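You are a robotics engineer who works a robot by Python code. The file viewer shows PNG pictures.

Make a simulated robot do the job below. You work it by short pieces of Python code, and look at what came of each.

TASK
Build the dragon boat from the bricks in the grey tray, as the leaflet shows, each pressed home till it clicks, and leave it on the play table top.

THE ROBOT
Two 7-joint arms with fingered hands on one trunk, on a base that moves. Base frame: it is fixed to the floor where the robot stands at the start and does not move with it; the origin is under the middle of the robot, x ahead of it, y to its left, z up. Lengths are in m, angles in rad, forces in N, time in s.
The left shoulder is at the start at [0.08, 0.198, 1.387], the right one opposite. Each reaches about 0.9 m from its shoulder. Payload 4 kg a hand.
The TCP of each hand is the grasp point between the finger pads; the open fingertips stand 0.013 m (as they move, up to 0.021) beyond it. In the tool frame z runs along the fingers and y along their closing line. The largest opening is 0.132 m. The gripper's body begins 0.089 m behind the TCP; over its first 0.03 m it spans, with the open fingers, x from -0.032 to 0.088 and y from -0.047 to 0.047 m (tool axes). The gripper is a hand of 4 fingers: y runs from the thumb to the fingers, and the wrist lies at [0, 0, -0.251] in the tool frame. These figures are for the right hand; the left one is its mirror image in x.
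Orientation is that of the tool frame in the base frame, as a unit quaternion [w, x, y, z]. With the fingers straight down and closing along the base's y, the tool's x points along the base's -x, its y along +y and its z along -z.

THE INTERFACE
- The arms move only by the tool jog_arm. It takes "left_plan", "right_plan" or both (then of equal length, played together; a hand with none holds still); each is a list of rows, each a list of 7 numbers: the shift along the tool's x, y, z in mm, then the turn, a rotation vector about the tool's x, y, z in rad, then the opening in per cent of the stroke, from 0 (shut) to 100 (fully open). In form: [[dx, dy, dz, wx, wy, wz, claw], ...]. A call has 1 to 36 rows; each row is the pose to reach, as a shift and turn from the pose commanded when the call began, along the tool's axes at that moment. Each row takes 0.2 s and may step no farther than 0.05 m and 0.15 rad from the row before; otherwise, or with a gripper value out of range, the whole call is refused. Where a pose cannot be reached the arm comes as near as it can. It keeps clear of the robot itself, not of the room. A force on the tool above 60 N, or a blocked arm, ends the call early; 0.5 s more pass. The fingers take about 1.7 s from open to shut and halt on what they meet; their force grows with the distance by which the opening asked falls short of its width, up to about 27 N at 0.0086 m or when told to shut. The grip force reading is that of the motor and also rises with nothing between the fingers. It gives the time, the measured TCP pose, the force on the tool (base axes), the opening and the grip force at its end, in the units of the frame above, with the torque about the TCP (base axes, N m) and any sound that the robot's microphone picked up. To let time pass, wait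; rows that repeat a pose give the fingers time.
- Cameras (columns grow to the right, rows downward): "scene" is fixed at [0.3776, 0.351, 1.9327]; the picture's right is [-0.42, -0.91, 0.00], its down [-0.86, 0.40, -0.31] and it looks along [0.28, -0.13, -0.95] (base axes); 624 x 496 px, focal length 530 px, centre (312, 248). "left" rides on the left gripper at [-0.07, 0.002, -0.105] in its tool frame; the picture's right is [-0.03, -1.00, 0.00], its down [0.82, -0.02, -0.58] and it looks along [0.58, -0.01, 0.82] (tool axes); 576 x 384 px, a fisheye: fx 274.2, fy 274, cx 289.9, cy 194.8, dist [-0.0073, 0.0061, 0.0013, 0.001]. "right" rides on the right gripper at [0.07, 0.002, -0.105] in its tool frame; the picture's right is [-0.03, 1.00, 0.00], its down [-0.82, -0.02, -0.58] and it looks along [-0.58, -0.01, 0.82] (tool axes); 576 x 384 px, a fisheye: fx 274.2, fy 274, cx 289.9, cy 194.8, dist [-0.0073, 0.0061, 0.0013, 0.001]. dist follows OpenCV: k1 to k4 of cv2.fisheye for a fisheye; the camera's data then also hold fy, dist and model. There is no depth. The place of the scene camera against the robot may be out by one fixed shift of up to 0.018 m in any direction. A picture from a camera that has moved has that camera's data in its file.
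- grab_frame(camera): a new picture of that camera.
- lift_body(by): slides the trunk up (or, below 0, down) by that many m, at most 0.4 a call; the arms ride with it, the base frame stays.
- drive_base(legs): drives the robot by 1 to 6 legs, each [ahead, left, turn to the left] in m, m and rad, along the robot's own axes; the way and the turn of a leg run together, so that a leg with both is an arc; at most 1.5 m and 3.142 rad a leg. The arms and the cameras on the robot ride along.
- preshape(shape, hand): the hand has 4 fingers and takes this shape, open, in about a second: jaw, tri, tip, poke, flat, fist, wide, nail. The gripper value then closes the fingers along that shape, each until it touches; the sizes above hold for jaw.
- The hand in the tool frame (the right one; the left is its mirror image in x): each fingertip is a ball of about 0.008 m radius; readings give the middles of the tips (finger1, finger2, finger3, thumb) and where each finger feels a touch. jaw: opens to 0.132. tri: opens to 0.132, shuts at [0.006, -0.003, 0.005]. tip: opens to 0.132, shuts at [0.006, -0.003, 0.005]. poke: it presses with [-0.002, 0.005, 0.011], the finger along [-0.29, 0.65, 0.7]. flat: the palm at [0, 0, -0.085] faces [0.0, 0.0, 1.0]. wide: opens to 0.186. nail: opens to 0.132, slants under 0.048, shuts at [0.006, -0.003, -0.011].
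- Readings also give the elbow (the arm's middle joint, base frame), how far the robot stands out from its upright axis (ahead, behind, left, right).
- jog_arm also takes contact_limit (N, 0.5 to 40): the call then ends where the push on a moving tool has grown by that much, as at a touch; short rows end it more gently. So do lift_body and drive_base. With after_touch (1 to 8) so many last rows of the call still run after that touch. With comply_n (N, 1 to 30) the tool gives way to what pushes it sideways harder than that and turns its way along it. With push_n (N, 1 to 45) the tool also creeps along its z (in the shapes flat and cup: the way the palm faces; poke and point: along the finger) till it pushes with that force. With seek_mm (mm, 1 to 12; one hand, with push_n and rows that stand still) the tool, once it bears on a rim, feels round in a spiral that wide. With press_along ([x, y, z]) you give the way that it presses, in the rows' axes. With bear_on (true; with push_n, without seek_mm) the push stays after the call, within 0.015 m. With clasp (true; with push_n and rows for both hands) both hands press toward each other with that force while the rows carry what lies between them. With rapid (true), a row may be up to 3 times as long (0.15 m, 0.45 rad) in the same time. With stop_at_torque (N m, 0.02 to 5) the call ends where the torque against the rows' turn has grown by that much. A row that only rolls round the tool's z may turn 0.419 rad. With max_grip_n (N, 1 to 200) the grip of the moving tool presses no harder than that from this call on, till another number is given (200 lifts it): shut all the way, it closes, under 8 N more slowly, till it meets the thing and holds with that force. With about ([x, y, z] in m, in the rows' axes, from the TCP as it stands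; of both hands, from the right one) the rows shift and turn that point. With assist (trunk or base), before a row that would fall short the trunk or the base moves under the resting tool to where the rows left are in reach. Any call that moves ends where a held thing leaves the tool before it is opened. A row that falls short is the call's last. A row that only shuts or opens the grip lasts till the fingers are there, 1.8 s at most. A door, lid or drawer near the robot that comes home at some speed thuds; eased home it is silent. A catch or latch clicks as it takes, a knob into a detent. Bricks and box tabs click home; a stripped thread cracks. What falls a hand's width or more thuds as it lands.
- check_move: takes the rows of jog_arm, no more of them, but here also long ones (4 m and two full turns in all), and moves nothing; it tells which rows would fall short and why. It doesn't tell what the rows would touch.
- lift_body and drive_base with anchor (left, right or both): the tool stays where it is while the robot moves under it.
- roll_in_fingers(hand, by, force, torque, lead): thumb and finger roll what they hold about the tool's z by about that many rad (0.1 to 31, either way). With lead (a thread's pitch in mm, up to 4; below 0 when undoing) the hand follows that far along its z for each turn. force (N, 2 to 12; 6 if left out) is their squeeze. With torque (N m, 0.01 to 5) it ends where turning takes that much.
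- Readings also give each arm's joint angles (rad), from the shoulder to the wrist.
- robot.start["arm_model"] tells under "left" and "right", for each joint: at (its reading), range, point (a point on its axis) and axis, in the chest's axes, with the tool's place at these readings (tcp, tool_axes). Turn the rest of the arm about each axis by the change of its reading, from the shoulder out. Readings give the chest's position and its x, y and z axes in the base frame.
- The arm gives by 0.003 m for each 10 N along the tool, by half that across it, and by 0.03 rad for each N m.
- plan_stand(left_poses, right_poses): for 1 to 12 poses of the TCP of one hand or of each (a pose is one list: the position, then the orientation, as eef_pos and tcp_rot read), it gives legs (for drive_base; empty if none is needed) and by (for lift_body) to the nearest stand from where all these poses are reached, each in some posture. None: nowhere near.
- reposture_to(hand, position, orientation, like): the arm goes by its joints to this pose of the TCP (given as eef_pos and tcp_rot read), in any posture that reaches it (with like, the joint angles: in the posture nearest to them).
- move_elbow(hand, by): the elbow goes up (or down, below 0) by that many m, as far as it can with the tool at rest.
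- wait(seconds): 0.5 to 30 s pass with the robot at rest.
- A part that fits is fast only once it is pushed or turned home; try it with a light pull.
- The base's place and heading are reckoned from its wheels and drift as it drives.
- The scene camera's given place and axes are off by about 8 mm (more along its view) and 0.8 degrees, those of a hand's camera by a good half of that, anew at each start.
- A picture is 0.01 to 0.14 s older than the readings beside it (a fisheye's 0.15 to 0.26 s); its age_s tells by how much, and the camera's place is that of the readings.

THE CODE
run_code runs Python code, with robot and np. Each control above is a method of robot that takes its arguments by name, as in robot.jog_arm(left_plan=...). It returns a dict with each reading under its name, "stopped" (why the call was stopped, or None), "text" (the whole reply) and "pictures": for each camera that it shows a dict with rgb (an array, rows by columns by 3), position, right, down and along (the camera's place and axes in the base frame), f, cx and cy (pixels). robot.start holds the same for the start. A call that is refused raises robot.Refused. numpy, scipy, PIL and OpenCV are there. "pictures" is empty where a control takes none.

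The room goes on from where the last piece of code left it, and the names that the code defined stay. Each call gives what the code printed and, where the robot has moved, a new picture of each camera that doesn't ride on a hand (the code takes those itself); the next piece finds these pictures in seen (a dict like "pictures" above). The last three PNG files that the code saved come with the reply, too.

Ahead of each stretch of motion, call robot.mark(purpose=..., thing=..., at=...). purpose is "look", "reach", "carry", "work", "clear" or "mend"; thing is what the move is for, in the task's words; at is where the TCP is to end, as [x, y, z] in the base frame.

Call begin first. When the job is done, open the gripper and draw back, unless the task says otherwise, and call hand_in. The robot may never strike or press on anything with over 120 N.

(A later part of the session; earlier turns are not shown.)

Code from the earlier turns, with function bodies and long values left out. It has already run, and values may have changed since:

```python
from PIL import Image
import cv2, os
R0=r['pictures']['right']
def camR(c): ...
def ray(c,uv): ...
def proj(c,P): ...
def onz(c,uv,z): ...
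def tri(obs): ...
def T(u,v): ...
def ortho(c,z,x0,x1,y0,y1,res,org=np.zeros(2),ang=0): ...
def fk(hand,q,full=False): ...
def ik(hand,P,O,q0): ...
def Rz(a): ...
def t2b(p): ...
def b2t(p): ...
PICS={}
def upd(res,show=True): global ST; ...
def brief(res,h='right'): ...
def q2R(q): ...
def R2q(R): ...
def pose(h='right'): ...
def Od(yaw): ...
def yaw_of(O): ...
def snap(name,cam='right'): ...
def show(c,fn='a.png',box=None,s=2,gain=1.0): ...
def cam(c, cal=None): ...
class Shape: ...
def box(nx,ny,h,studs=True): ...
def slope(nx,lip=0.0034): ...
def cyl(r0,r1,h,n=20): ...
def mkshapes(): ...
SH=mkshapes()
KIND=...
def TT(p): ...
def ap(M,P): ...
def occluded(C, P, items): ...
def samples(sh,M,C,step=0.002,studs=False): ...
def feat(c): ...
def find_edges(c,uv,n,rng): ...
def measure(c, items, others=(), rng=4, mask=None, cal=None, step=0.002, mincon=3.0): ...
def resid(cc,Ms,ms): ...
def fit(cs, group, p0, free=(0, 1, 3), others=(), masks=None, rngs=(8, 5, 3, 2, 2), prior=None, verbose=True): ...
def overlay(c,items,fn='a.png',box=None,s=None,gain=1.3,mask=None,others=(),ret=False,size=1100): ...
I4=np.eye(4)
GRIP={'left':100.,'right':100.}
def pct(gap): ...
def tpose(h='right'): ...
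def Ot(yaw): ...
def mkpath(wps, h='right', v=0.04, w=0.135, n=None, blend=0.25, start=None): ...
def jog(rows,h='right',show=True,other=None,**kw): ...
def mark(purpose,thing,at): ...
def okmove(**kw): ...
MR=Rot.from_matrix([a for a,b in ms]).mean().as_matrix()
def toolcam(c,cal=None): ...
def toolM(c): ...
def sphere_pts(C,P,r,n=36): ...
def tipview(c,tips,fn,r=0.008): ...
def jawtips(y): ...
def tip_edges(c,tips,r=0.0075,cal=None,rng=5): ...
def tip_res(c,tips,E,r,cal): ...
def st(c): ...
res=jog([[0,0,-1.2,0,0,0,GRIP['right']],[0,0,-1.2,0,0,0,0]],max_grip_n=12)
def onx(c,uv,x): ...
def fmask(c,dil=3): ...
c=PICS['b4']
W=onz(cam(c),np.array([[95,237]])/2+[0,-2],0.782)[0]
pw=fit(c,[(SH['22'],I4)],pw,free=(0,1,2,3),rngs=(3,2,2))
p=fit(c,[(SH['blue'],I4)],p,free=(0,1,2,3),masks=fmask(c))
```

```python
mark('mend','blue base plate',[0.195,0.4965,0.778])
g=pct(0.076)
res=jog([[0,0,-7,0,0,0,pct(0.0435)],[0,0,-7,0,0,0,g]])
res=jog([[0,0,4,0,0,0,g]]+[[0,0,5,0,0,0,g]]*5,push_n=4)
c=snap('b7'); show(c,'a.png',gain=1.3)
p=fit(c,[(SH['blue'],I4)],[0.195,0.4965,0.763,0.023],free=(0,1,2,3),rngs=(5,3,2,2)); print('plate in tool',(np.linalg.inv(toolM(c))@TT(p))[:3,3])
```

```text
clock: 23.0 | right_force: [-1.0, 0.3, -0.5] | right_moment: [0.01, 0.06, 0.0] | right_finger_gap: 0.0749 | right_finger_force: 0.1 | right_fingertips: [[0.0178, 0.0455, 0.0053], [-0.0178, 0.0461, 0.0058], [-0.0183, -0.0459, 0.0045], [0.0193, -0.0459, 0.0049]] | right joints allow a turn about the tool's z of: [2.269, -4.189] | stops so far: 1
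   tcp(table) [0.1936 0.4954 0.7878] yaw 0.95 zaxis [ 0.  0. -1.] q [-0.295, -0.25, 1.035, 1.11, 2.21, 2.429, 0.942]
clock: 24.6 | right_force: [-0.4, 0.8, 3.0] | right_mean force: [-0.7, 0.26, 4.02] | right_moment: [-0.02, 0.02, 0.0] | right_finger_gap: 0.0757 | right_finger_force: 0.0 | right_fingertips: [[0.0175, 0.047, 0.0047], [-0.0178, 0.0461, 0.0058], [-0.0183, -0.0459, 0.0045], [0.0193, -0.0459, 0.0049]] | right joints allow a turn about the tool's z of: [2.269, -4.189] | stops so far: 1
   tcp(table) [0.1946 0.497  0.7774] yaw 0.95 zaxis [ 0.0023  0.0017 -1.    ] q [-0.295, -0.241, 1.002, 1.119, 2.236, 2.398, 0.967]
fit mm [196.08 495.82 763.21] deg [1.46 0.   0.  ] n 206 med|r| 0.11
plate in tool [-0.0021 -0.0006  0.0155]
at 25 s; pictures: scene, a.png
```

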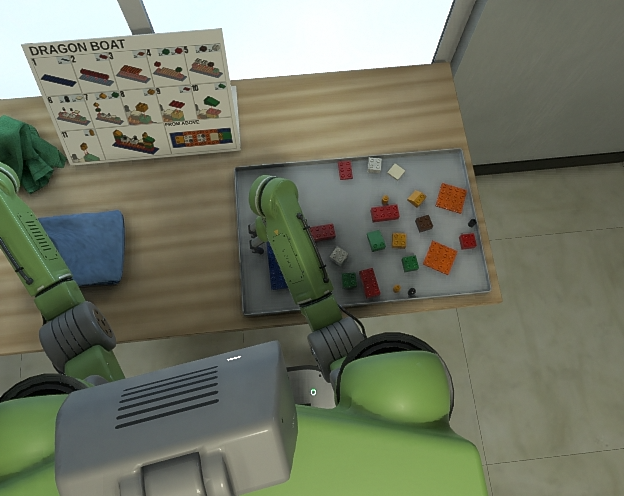

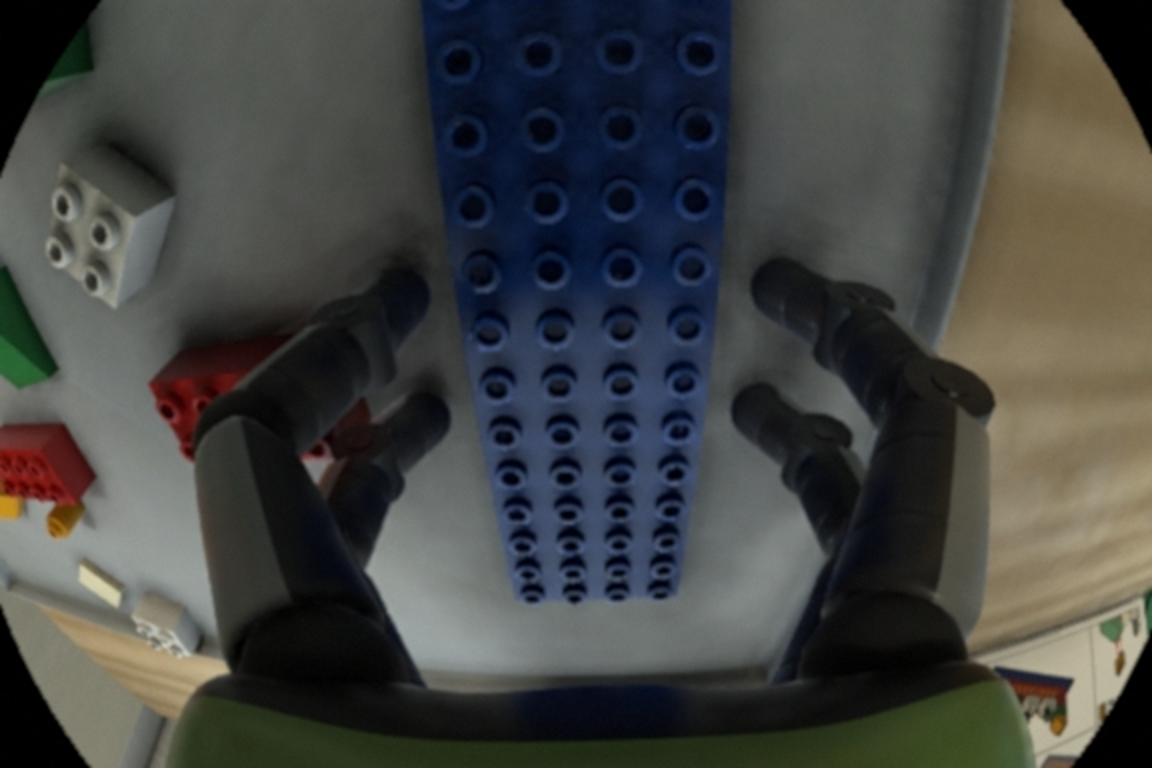

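```python
res=jog([[0,0,0,0,0,0,0]],push_n=4,max_grip_n=5)
c=snap('b8'); show(c,'a.png',gain=1.3)
p=fit(c,[(SH['blue'],I4)],p,free=(0,1,2,3),rngs=(5,3,2,2)); print('plate in tool',(np.linalg.inv(toolM(c))@TT(p))[:3,3])
```

```text
clock: 25.9 | right_force: [-2.2, 0.6, 8.0] | right_moment: [-0.1, 0.08, -0.01] | right_finger_gap: 0.0515 | right_finger_force: 0.0 | right_fingertips: [[0.0184, 0.0329, 0.0056], [-0.0184, 0.0333, 0.0051], [-0.0188, -0.0331, 0.0055], [0.0174, -0.0322, 0.0036]] | right joints allow a turn about the tool's z of: [2.269, -4.189] | stops so far: 1
   tcp(table) [0.1937 0.4961 0.7814] yaw 0.84 zaxis [-0.0003 -0.002  -1.    ] q [-0.297, -0.241, 1.014, 1.114, 2.222, 2.412, 0.956]
fit mm [196.41 496.15 762.96] deg [1.43 0.   0.  ] n 181 med|r| 0.12
plate in tool [-0.0023 -0.0002  0.0187]
at 26 s; pictures: scene, a.png
```

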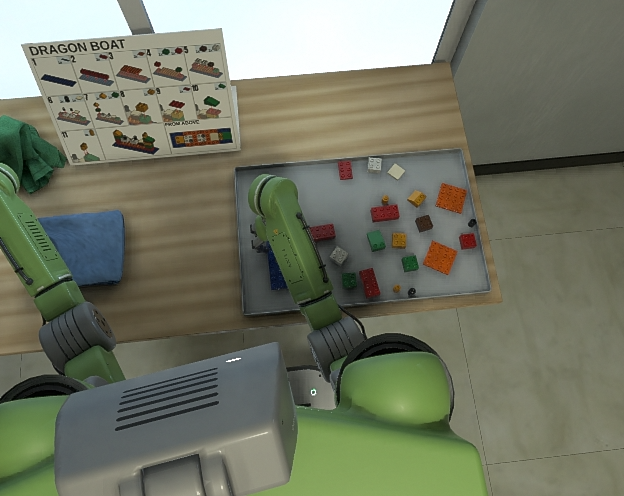

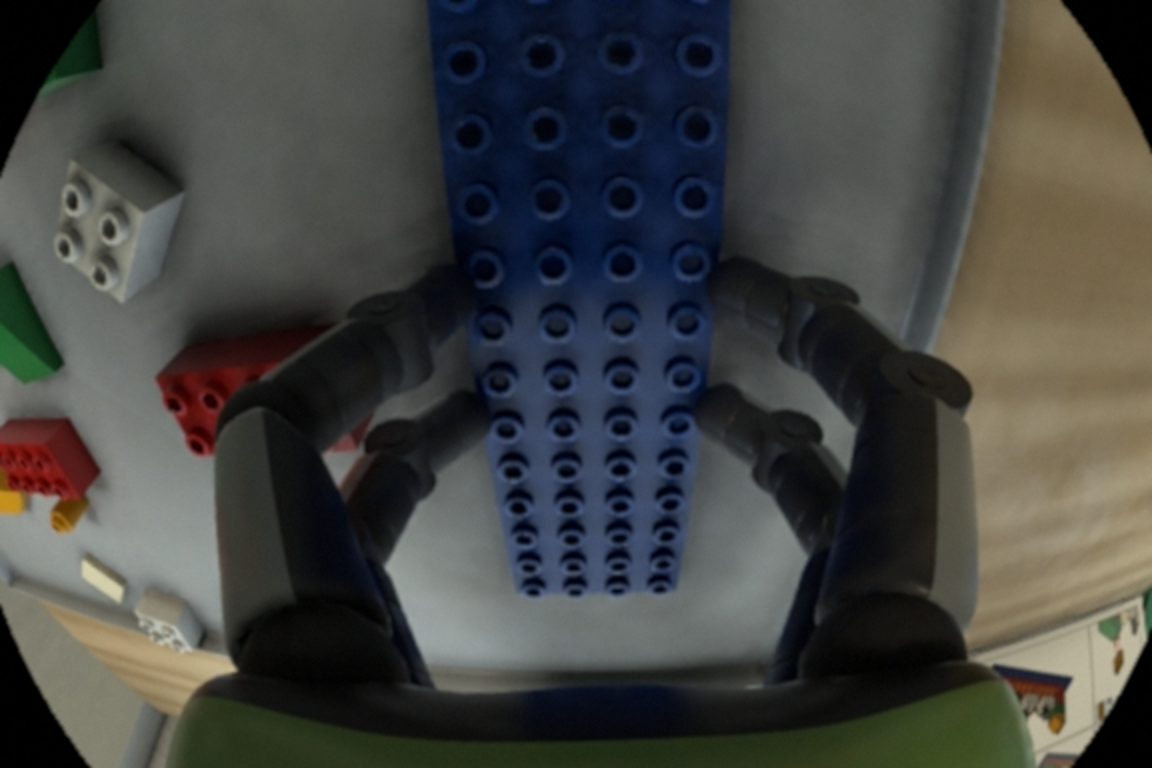

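```python
def finger_joints(tip):
    x,y,z=tip; s=np.sign(y) if y!=0 else 1; a=abs(y)
    dj=np.interp(a,[0.008,0.031,0.052,0.061,0.074],[0.021,0.0426,0.0599,0.0636,0.0666]); dz=np.interp(a,[0.008,0.031,0.052,0.074],[-0.016,-0.0162,-0.0187,-0.0204])
    mj=np.interp(a,[0.008,0.031,0.052,0.061,0.074],[0.040,0.0514,0.0583,0.0608,0.0587]); mz=np.interp(a,[0.008,0.031,0.052,0.074],[-0.041,-0.0457,-0.0504,-0.049])
    return [(np.array(tip),0.0085),(np.array([x,s*dj,dz]),0.0105),(np.array([x,s*mj,mz]),0.0125),(np.array([x,s*0.028,-0.088]),0.014)]
def fmask(c,pad=0.001):
    tc=toolcam(c); m=np.zeros(c['rgb'].shape[:2],np.uint8)
    for tip in c['tips']:
        J=finger_joints(tip)
        for (a,ra),(b,rb) in zip(J[:-1],J[1:]):
            for t in np.linspace(0,1,7):
                uv=proj(tc,sphere_pts(tc['position'],a+(b-a)*t,ra+(rb-ra)*t+pad,24)); cv2.fillPoly(m,[np.round(uv).astype(np.int32)],1)
    m[333:]=1; return m>0
def gradmag(c):
    if 'G' not in c:
        F=cv2.GaussianBlur(c['rgb'].astype(np.float32),(0,0),1.2); gx=cv2.Sobel(F,cv2.CV_32F,1,0)/8; gy=cv2.Sobel(F,cv2.CV_32F,0,1)/8; c['G']=(gx,gy)
    return c['G']
def coarse(c,group,p0,dxy=0.012,dyaw=0.2,mask=None,others=(),st=0.001):
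    cc=cam(c); gx,gy=gradmag(c); p0=np.array(list(p0)+[0]*(6-len(p0)),float); best=(-1,None); H,W=gx.shape[:2]
    if mask is not None: gx=gx*~mask[...,None]; gy=gy*~mask[...,None]
    g=np.arange(-dxy,dxy+1e-9,st); DX,DY=[a.ravel() for a in np.meshgrid(g,g)]
    for yw in np.arange(-dyaw,dyaw+1e-9,0.04) if dyaw>0 else [0]:
        p=p0.copy(); p[3]+=yw; M=TT(p); items=[(s,M@L) for s,L in group]; Ws=[];Ds=[]
        for sh,Mk in items:
            P,D,K=samples(sh,Mk,cc['position'],0.004); Wp=ap(Mk,P); ok=~occluded(cc['position'],Wp,items+list(others)); Ws.append(Wp[ok]); Ds.append((D@Mk[:3,:3].T)[ok])
        Wp=np.vstack(Ws);D=np.vstack(Ds); t=proj(cc,Wp+D*0.0005)-proj(cc,Wp); t/=np.linalg.norm(t,axis=1)[:,None]+1e-9
        uv=proj(cc,(Wp[None]+np.stack([DX,DY,0*DX],1)[:,None]).reshape(-1,3)).reshape(len(DX),-1,2).astype(np.float32)
        a=cv2.remap(gx,uv[...,0],uv[...,1],cv2.INTER_LINEAR); b=cv2.remap(gy,uv[...,0],uv[...,1],cv2.INTER_LINEAR)
        gn=-a*t[None,:,1,None]+b*t[None,:,0,None]; lum=gn.mean(2); m=np.sqrt(lum**2+2*((gn-lum[...,None])**2).sum(2))
        sc=np.sqrt(np.minimum(m,12)).mean(1); k=sc.argmax()
        if sc[k]>best[0]: p[0]+=DX[k];p[1]+=DY[k]; best=(sc[k],p)
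    return best[1]
ims=[]
for nm in('d1','b0','b3','b7'):
    c=PICS[nm]; mk=fmask(c); print(nm)
    pp=fit(c,[(SH['blue'],I4)],[0.195,0.4965,0.763,0.023],free=(0,1,2,3),rngs=(5,3,2,2),masks=mk)
    for k,p0 in [('22',[0.148,0.36,0.764,0.75]),('24',[0.21,0.395,0.764,np.pi/2+0.03])]:
        q=coarse(c,[(SH[k],I4)],p0,mask=mk); q=fit(c,[(SH[k],I4)],q,free=(0,1,2,3),rngs=(3,2,2),masks=mk)
        ims.append(cv2.resize(overlay(c,[(SH[k],TT(q))],ret=True,mask=mk,size=400),(400,400)))
Image.fromarray(np.vstack([np.hstack(ims[0::2]),np.hstack(ims[1::2])])).save('a.png')
show(PICS['d0l'],'b.png',box=(410,40,490,110),s=12,gain=1.5)
```

```text
d1
fit mm [194.24 495.34 761.81] deg [1.24 0.   0.  ] n 303 med|r| 0.15
fit mm [145.35 361.53 764.87] deg [49.64  0.    0.  ] n 78 med|r| 0.12
fit mm [209.13 395.42 760.36] deg [94.51  0.    0.  ] n 156 med|r| 0.17
b0
fit mm [194.98 497.22 763.79] deg [1.27 0.   0.  ] n 307 med|r| 0.19
fit mm [135.94 365.25 767.72] deg [22.17  0.    0.  ] n 36 med|r| 0.15
fit mm [209.77 397.26 762.54] deg [94.25  0.    0.  ] n 108 med|r| 0.19
b3
fit mm [195.09 496.63 762.8 ] deg [1.17 0.   0.  ] n 212 med|r| 0.14
fit mm [147.33 361.01 762.65] deg [49.99  0.    0.  ] n 101 med|r| 0.24
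fit mm [208.94 396.24 761.93] deg [94.46  0.    0.  ] n 60 med|r| 0.15
b7
fit mm [196.08 495.82 763.21] deg [1.46 0.   0.  ] n 206 med|r| 0.11
fit mm [147.24 360.53 762.28] deg [50.02  0.    0.  ] n 94 med|r| 0.27
fit mm [208.66 396.37 762.35] deg [94.39  0.    0.  ] n 44 med|r| 0.15
at 26 s; pictures: a.png, b.png
```

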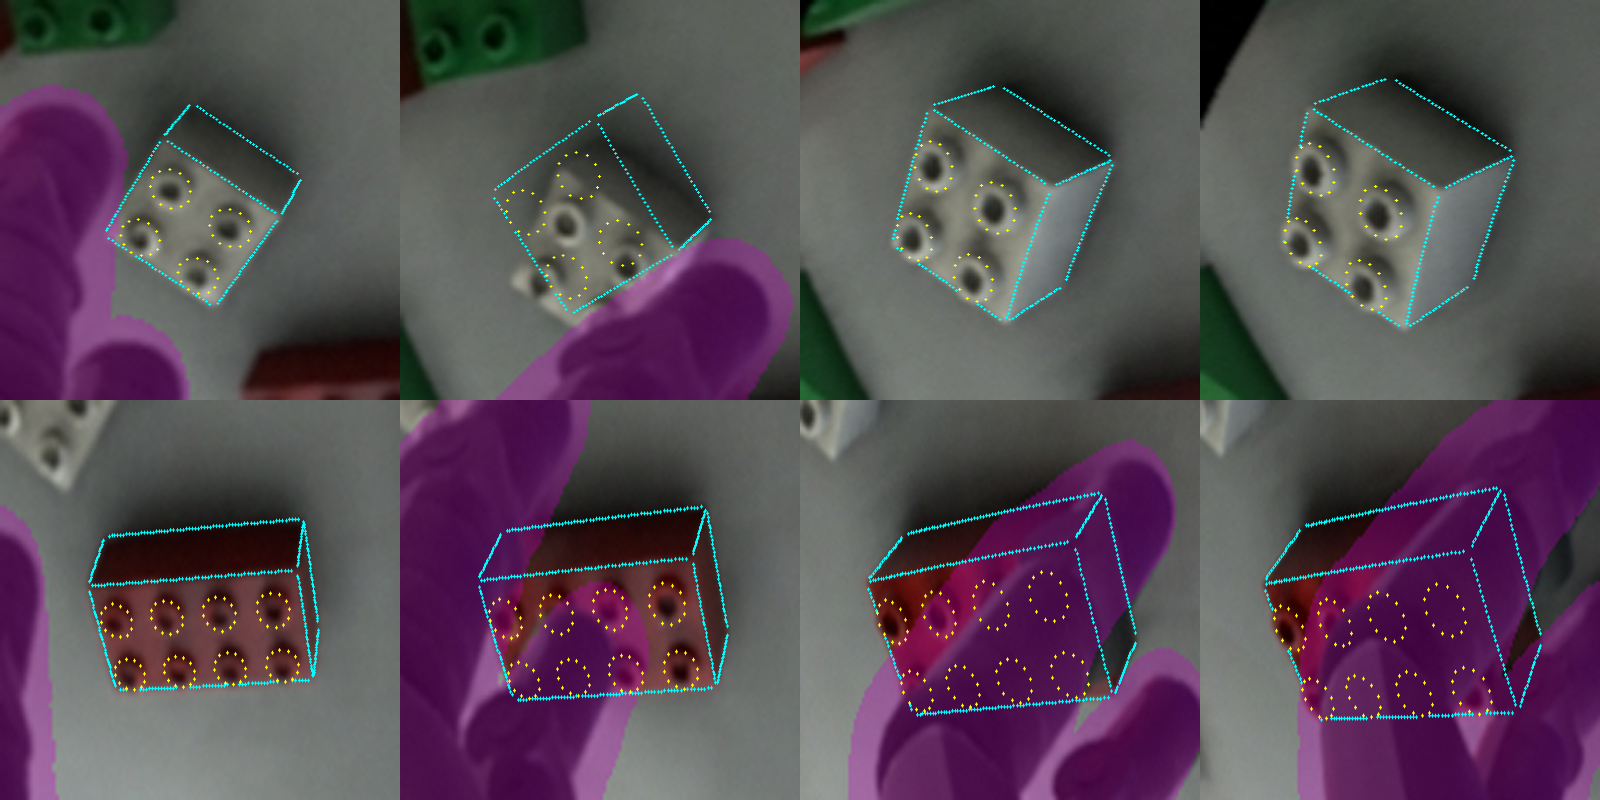

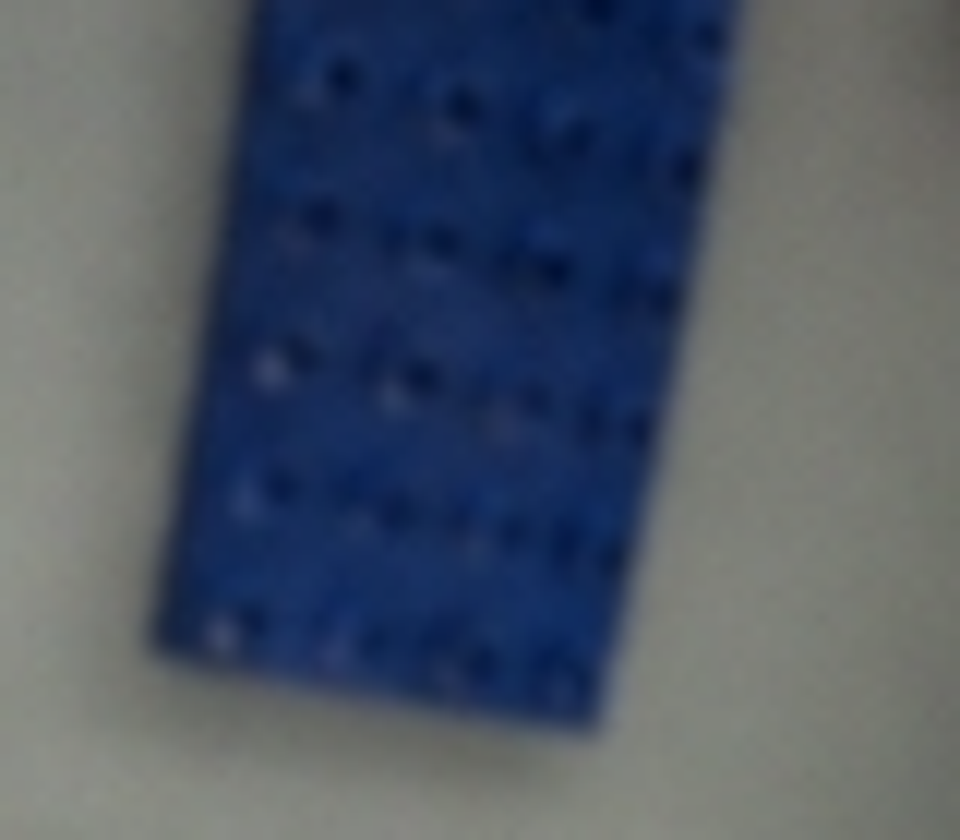

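```python
mark('mend','blue base plate',[0.195,0.4965,0.80])
res=jog([[0,0,-9,0,0,0,pct(0.052)],[0,0,-21,0,0,0,pct(0.07)]])
res=upd(robot.preshape(shape='flat',hand='right')); GRIP['right']=100.
c=snap('f0'); show(c,'a.png',gain=1.3)
```

```text
clock: 26.8 | right_force: [0.0, -0.4, -0.6] | right_moment: [-0.02, 0.02, -0.04] | right_finger_gap: 0.0686 | right_finger_force: 0.0 | right_fingertips: [[0.018, 0.0422, 0.0052], [-0.0178, 0.0422, 0.0048], [-0.018, -0.0435, 0.0051], [0.0182, -0.0425, 0.0055]] | right joints allow a turn about the tool's z of: [2.269, -4.189] | stops so far: 1
   tcp(table) [0.1943 0.4961 0.7974] yaw 0.84 zaxis [ 0.  0. -1.] q [-0.295, -0.258, 1.073, 1.105, 2.178, 2.473, 0.909]
clock: 27.7 | right_force: [-0.7, 0.1, -0.3] | right_moment: [0.04, -0.02, 0.01] | right_finger_gap: 0.0 | right_finger_force: 0.1 | right_fingertips: [[0.018, 0.0313, 0.0168], [-0.018, 0.0115, 0.0156], [-0.018, -0.0113, 0.0144], [0.0177, 0.025, 0.0011]] | stops so far: 1
   tcp(table) [0.1941 0.4955 0.7983] yaw 0.84 zaxis [ 0.  0. -1.] q [-0.295, -0.257, 1.073, 1.103, 2.176, 2.475, 0.909]
at 28 s; pictures: scene, a.png
```

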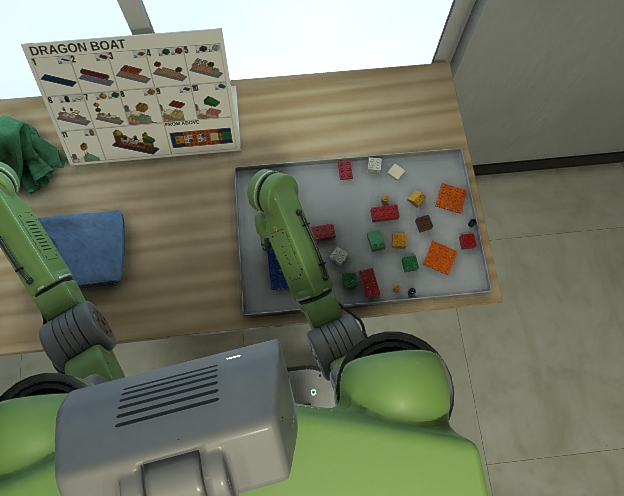

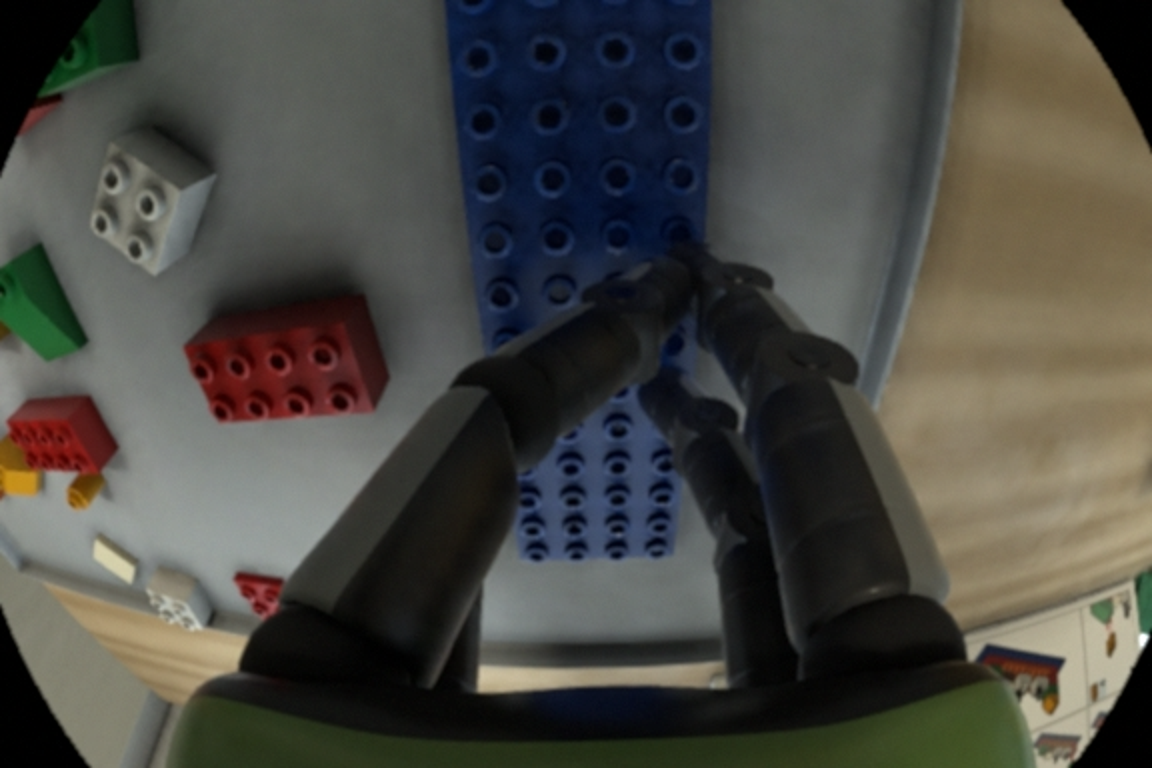

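```python
a=Image.fromarray(np.clip(((PICS['d0']['rgb']/255.)**0.7)*255,0,255).astype(np.uint8)).crop((500,105,576,205)).resize((760,1000),Image.BICUBIC)
b=Image.fromarray(np.clip(((R0['rgb']/255.)**0.7)*255*1.3,0,255).astype(np.uint8)).crop((500,105,576,205)).resize((760,1000),Image.BICUBIC)
Image.fromarray(np.hstack([a,b])).save('a.png')
c=PICS['f0']; Image.fromarray(np.clip(((c['rgb']/255.)**0.6)*255*1.4,0,255).astype(np.uint8)).crop((270,105,420,230)).resize((1200,1000),Image.BICUBIC).save('b.png')
c=PICS['d0l']; a=Image.fromarray(np.clip(((c['rgb']/255.)**0.7)*255*1.2,0,255).astype(np.uint8)); Image.fromarray(np.hstack([a.crop((70,120,170,260)).resize((700,980),Image.BICUBIC),a.crop((405,125,505,265)).resize((700,980),Image.BICUBIC)])).save('c.png')
```

```text
at 28 s; pictures: a.png, b.png, c.png
```

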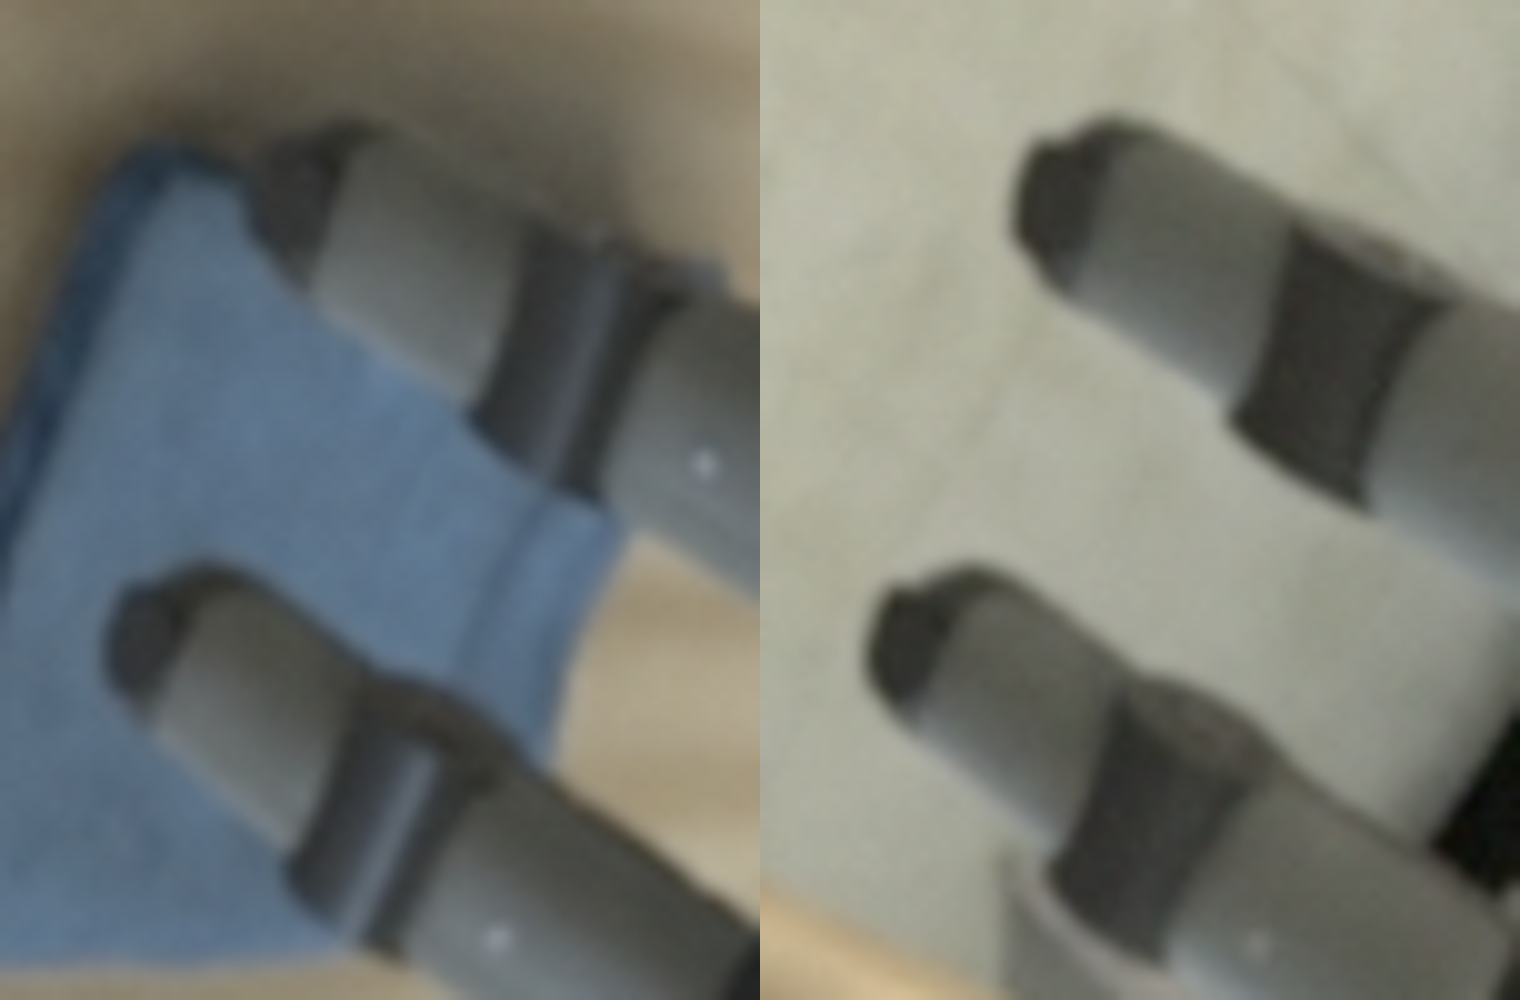

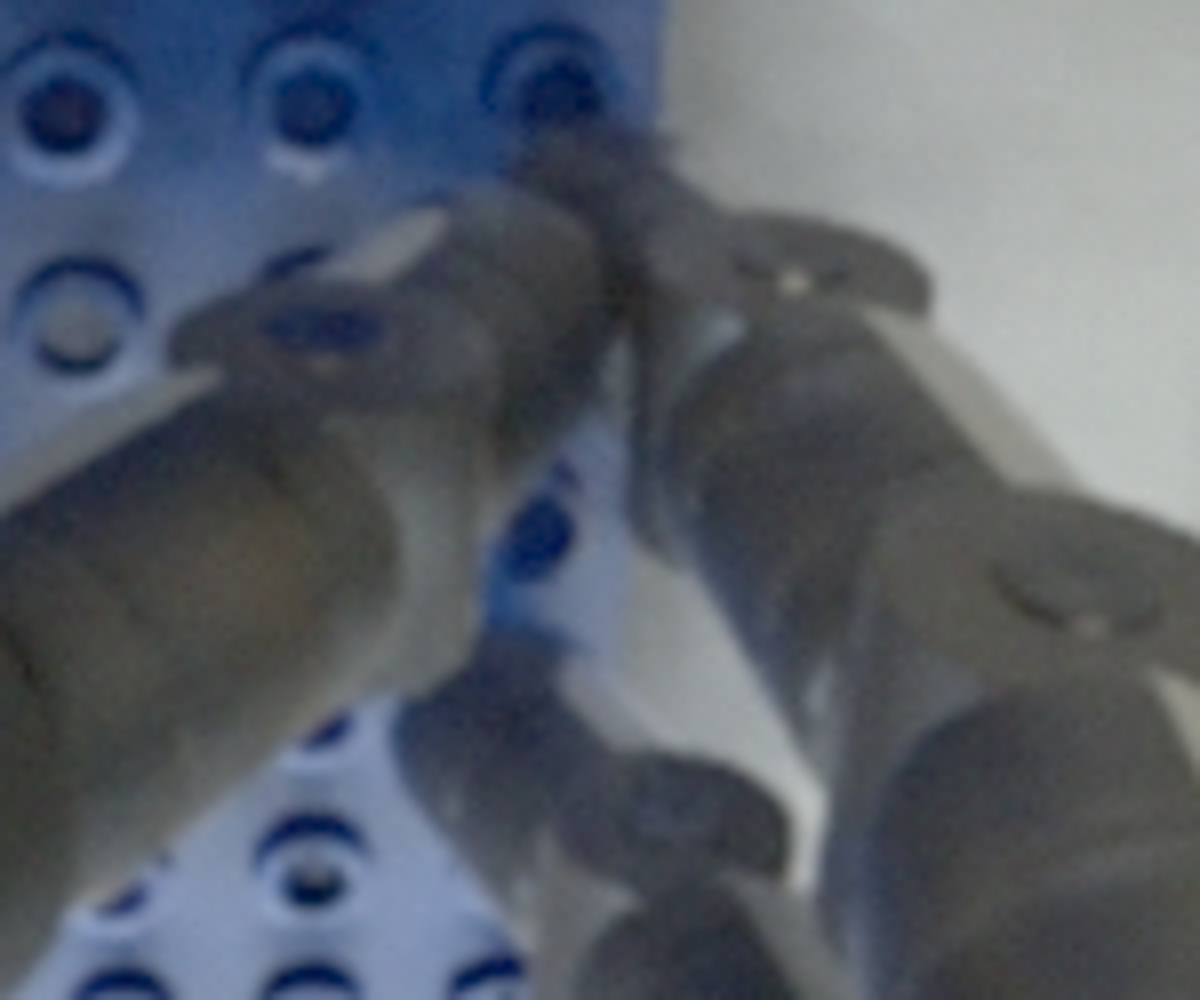

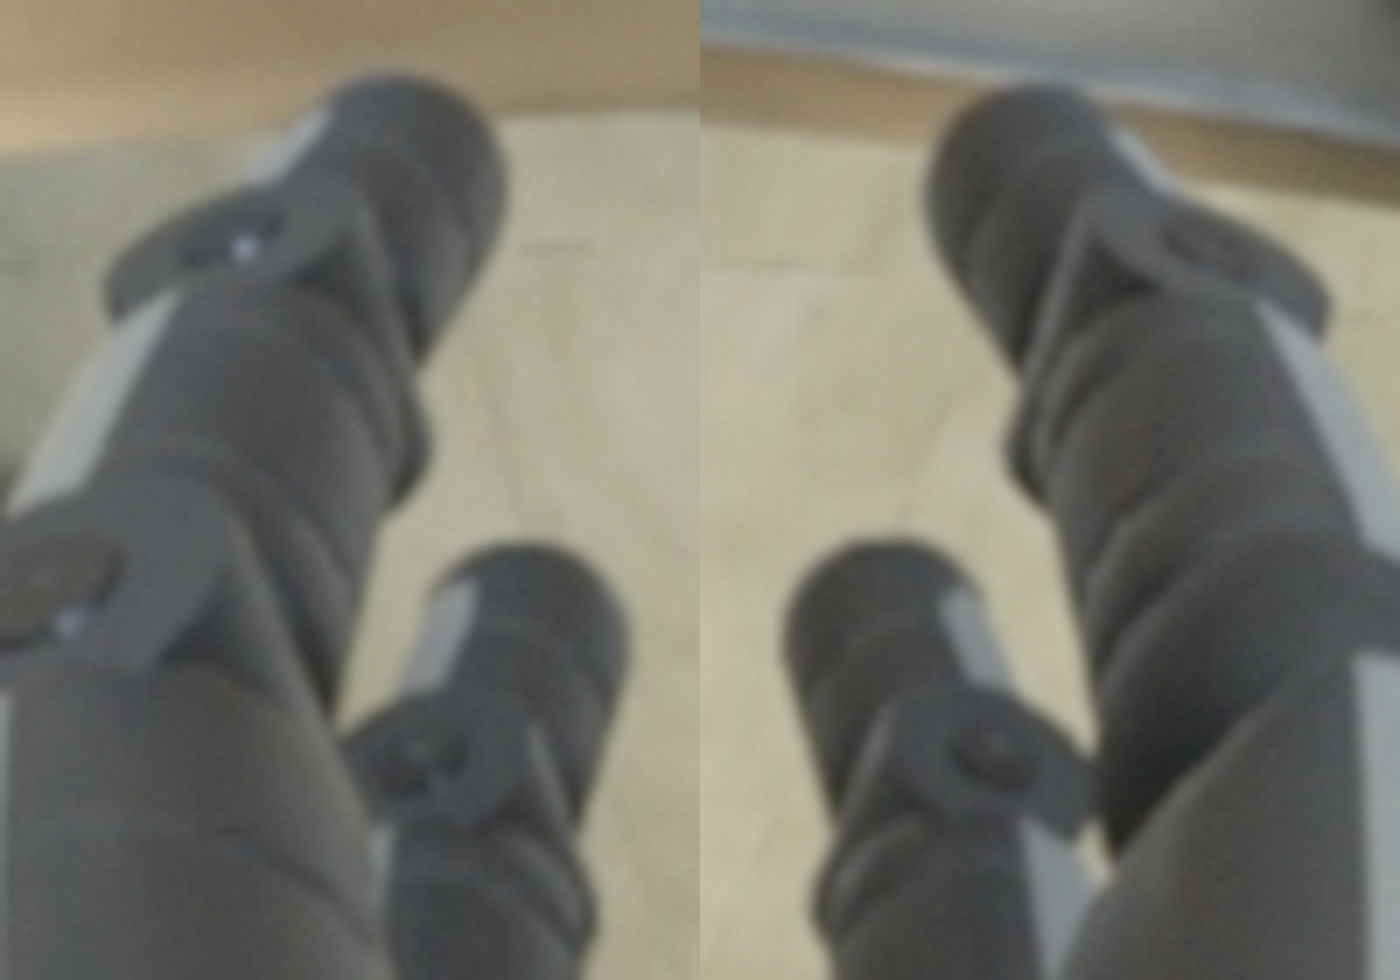

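```python
res=upd(robot.preshape(shape='nail',hand='right')); GRIP['right']=100.
c=snap('n0'); show(c,'a.png',gain=1.3)
res=jog([[0,0,0,0,0,0,pct(0.074)]])
c=snap('n1'); show(c,'b.png',gain=1.3)
```

```text
clock: 28.6 | right_force: [0.6, -0.2, -0.1] | right_moment: [-0.02, 0.03, 0.0] | right_finger_gap: 0.1312 | right_finger_force: 0.0 | right_fingertips: [[0.0179, 0.0718, 0.0078], [-0.0182, 0.0723, 0.006], [-0.0177, -0.0722, 0.0057], [0.0179, -0.0693, 0.0065]] | stops so far: 1
   tcp(table) [0.194  0.4954 0.7982] yaw 0.84 zaxis [ 0.  0. -1.] q [-0.295, -0.257, 1.073, 1.103, 2.176, 2.475, 0.909]
clock: 30.6 | right_force: [0.6, -0.2, 0.8] | right_mean force: [-0.12, 0.12, -0.05] | right_moment: [0.02, 0.0, -0.02] | right_finger_gap: 0.0728 | right_finger_force: 0.1 | right_fingertips: [[0.0188, 0.0424, 0.0041], [-0.0185, 0.0427, 0.0051], [-0.0179, -0.0428, 0.0069], [0.018, -0.0451, 0.0058]] | right joints allow a turn about the tool's z of: [2.269, -4.189] | stops so far: 1
   tcp(table) [0.1941 0.4955 0.7982] yaw 0.84 zaxis [ 0.  0. -1.] q [-0.295, -0.257, 1.073, 1.103, 2.178, 2.475, 0.909]
at 31 s; pictures: scene, a.png, b.png
```

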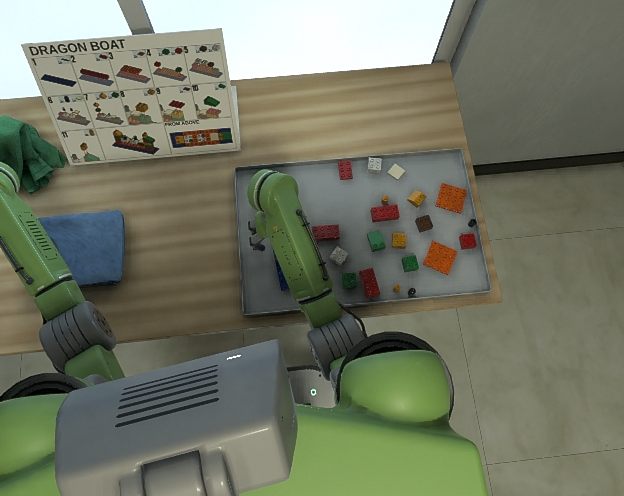

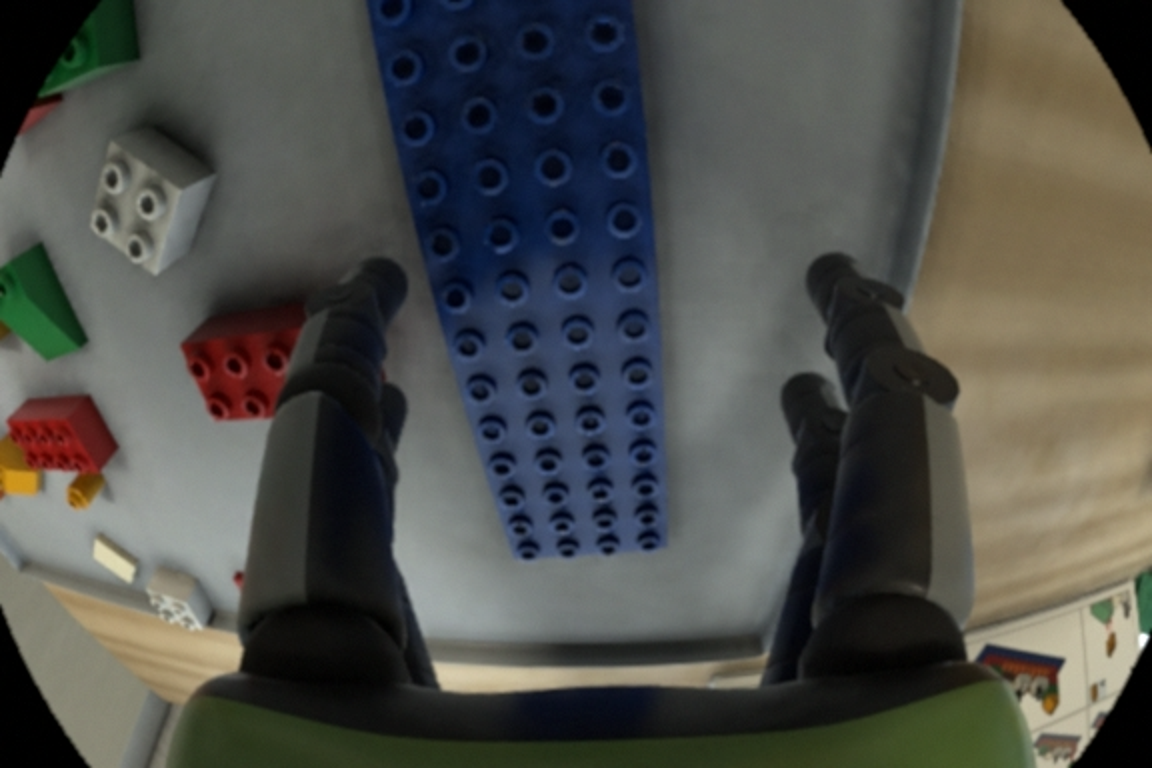

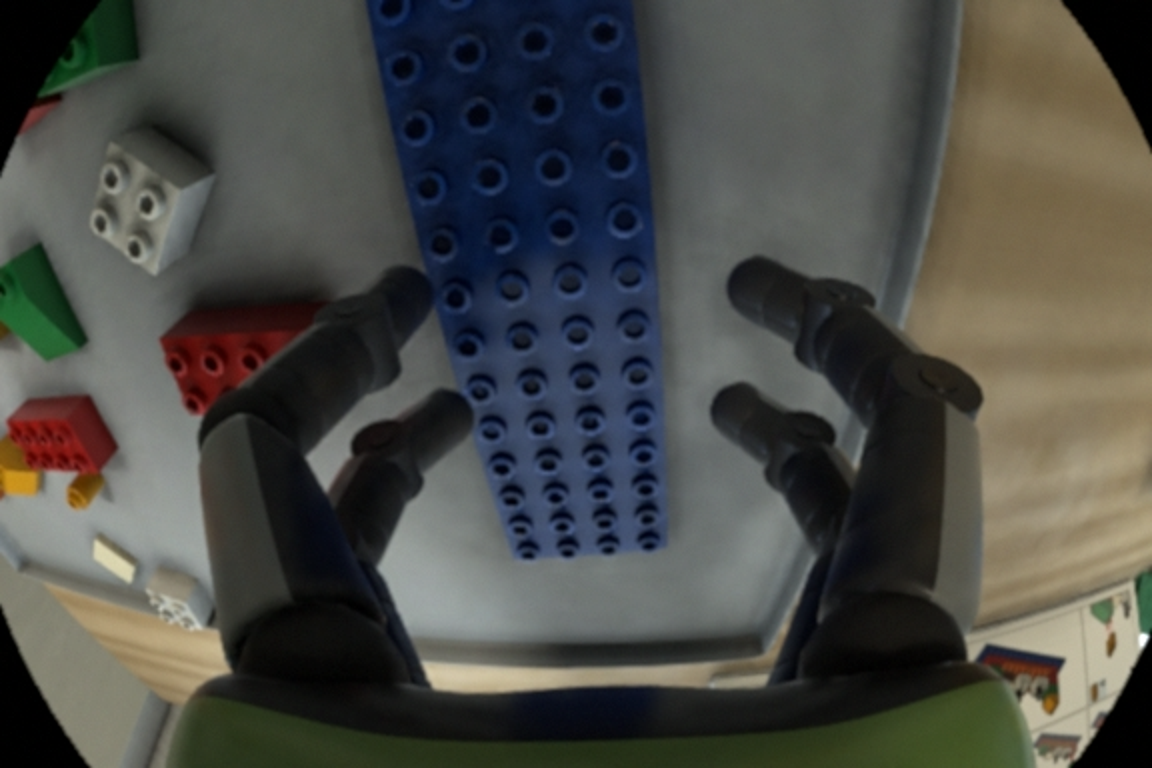

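```python
ZF=0.7625
def locate(c,name,p0,dxy=0.012,dyaw=0.2,free=(0,1,3),others=(),mask=None,**kw):
    sh=SH[KIND[name]]; mk=fmask(c) if mask is None else mask
    q=coarse(c,[(sh,I4)],p0,dxy,dyaw,mask=mk,others=others) if dxy>0 else p0
    print(name,end=' '); return fit(c,[(sh,I4)],q,free=free,rngs=(3,2,2),masks=mk,others=others,**kw)
c=PICS['n1']; POSE={}
POSE['blue']=locate(c,'blue',[0.195,0.487,ZF,0.12],0.012,0.12)
POSE['redA']=locate(c,'redA',[0.21,0.387,ZF,1.58],0.012,0.2)
overlay(c,[(SH['blue'],TT(POSE['blue'])),(SH['24'],TT(POSE['redA']))],'a.png')
# stud height from the white brick
c=PICS['b7']; pw=locate(c,'whiteA',[0.147,0.3607,ZF,0.873],0,free=(0,1,2,3)); POSE['whiteA']=pw
ims=[]
for HS in (0.0034,0.0045,0.0052): ims.append(overlay(c,[(SH['22'],TT(pw))],ret=True,box=(15,65,90,160),s=7))
Image.fromarray(np.hstack(ims)).save('b.png'); HS=0.0045
```

```text
blue fit mm [192.93 483.94 762.5 ] deg [6.33 0.   0.  ] n 194 med|r| 0.2
redA fit mm [206.52 387.22 762.5 ] deg [89.48  0.    0.  ] n 62 med|r| 0.23
whiteA fit mm [147.24 360.52 762.28] deg [50.03  0.    0.  ] n 94 med|r| 0.28
at 31 s; pictures: a.png, b.png
```

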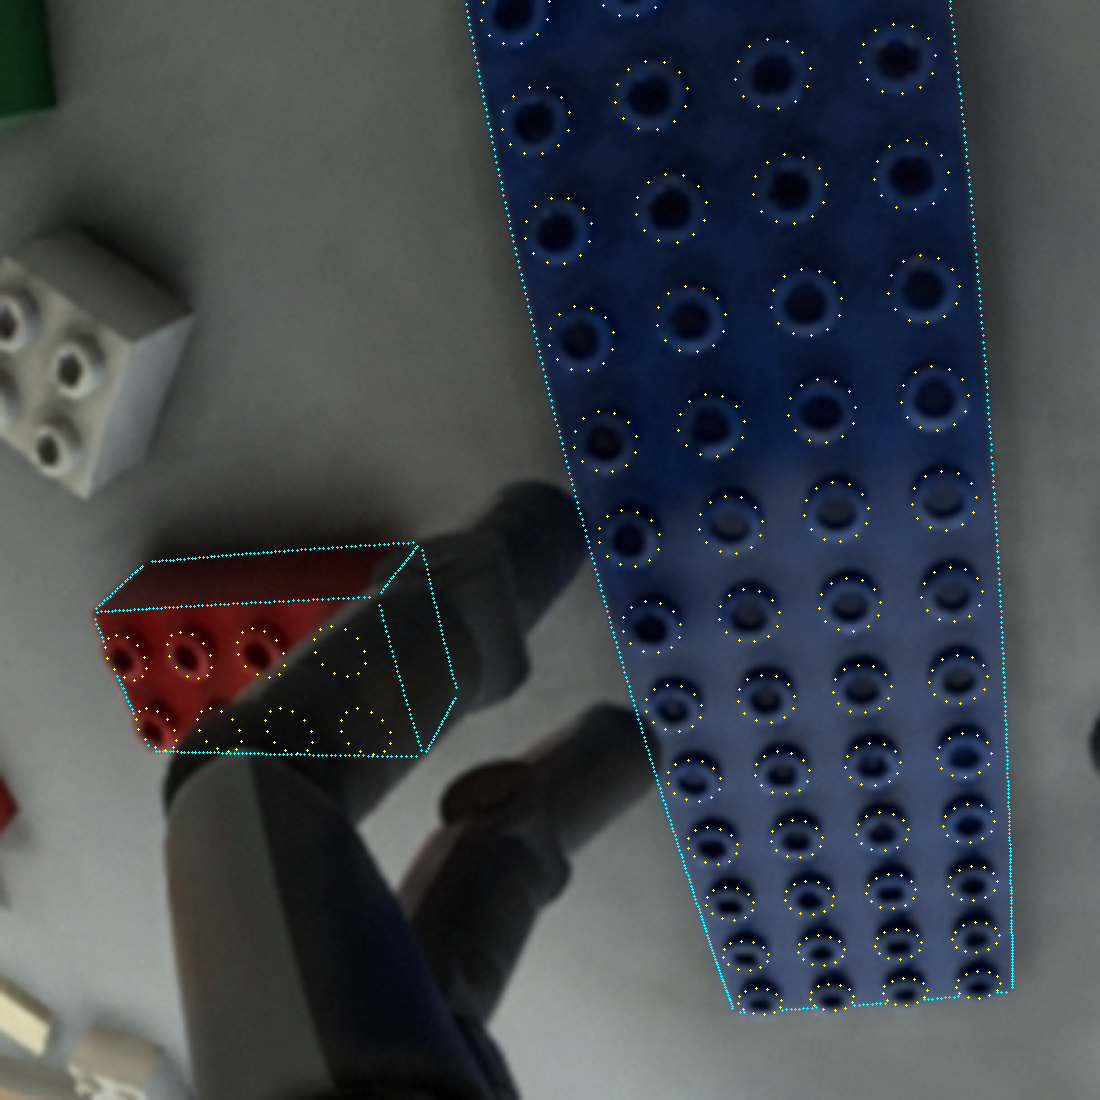

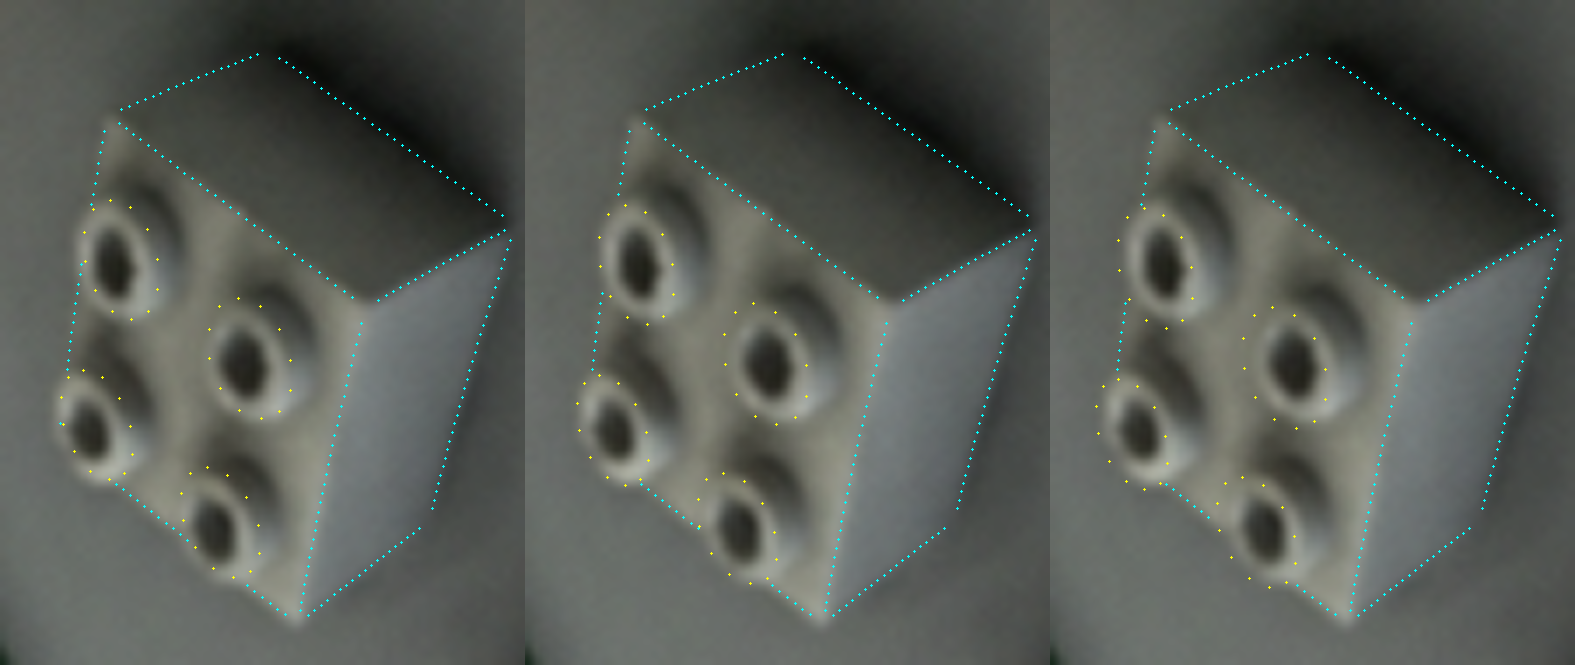

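```python
HS=0.004
def go(wps,start=None,check=True,show=True,v=0.04,**kw):
    rows=mkpath(wps,start=start,v=v)
    if check: assert okmove(right_plan=rows)
    return jog(rows,show=show,**kw)
pa=POSE['redA']; yw=pa[3]-np.pi
P0,O0=st(PICS['n1'])
mark('reach','red 2x4 brick',[pa[0],pa[1],ZF+0.022])
res=go([(P0+[0,0,0.028],None,None),([pa[0],pa[1],0.828],Ot(yw),None)],start=(P0,O0))
res=upd(robot.preshape(shape='jaw',hand='right')); GRIP['right']=100.
c=snap('rA0'); show(c,'a.png',gain=1.3)
pa=locate(c,'redA',pa,0.008,0.1); locate(c,'redA',pa,0,free=(0,1,2,3)); print(st(c))
overlay(c,[(SH['24'],TT(pa))],'b.png',size=700)
```

```text
clock: 34.1 | right_force: [-0.1, 0.4, -0.3] | right_moment: [0.03, 0.04, -0.01] | right_finger_gap: 0.074 | right_finger_force: 0.1 | right_fingertips: [[0.0184, 0.0449, 0.0049], [-0.0177, 0.0447, 0.0053], [-0.0179, -0.0455, 0.0061], [0.018, -0.045, 0.0064]] | right joints allow a turn about the tool's z of: [1.047, -5.411] | stops so far: 1
   tcp(table) [0.2071 0.3869 0.8284] yaw -90.46 zaxis [-0.0007  0.0044 -1.    ] q [-0.017, -0.187, 0.935, 1.314, 1.841, 2.873, 1.89]
clock: 35.0 | right_force: [-0.5, -0.4, -0.5] | right_moment: [-0.01, -0.03, 0.01] | right_finger_gap: 0.1254 | right_finger_force: 0.0 | right_fingertips: [[0.0182, 0.0715, 0.0063], [-0.0181, 0.0706, 0.0059], [-0.0178, -0.0716, 0.0057], [0.0183, -0.0717, 0.0055]] | stops so far: 1
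   tcp(table) [0.2072 0.3868 0.8284] yaw -90.36 zaxis [-0.0007  0.0044 -1.    ] q [-0.017, -0.187, 0.935, 1.314, 1.841, 2.871, 1.888]
redA fit mm [204.4  385.66 762.5 ] deg [89.55  0.    0.  ] n 125 med|r| 0.36
redA fit mm [204.42 385.05 760.43] deg [89.55  0.    0.  ] n 125 med|r| 0.13
(array([0.2055, 0.3873, 0.8276]), array([[ 0.0062,  1.    , -0.0002],
       [ 1.    , -0.0062,  0.0052],
       [ 0.0052, -0.0003, -1.    ]]))
at 35 s; pictures: scene, a.png, b.png
```

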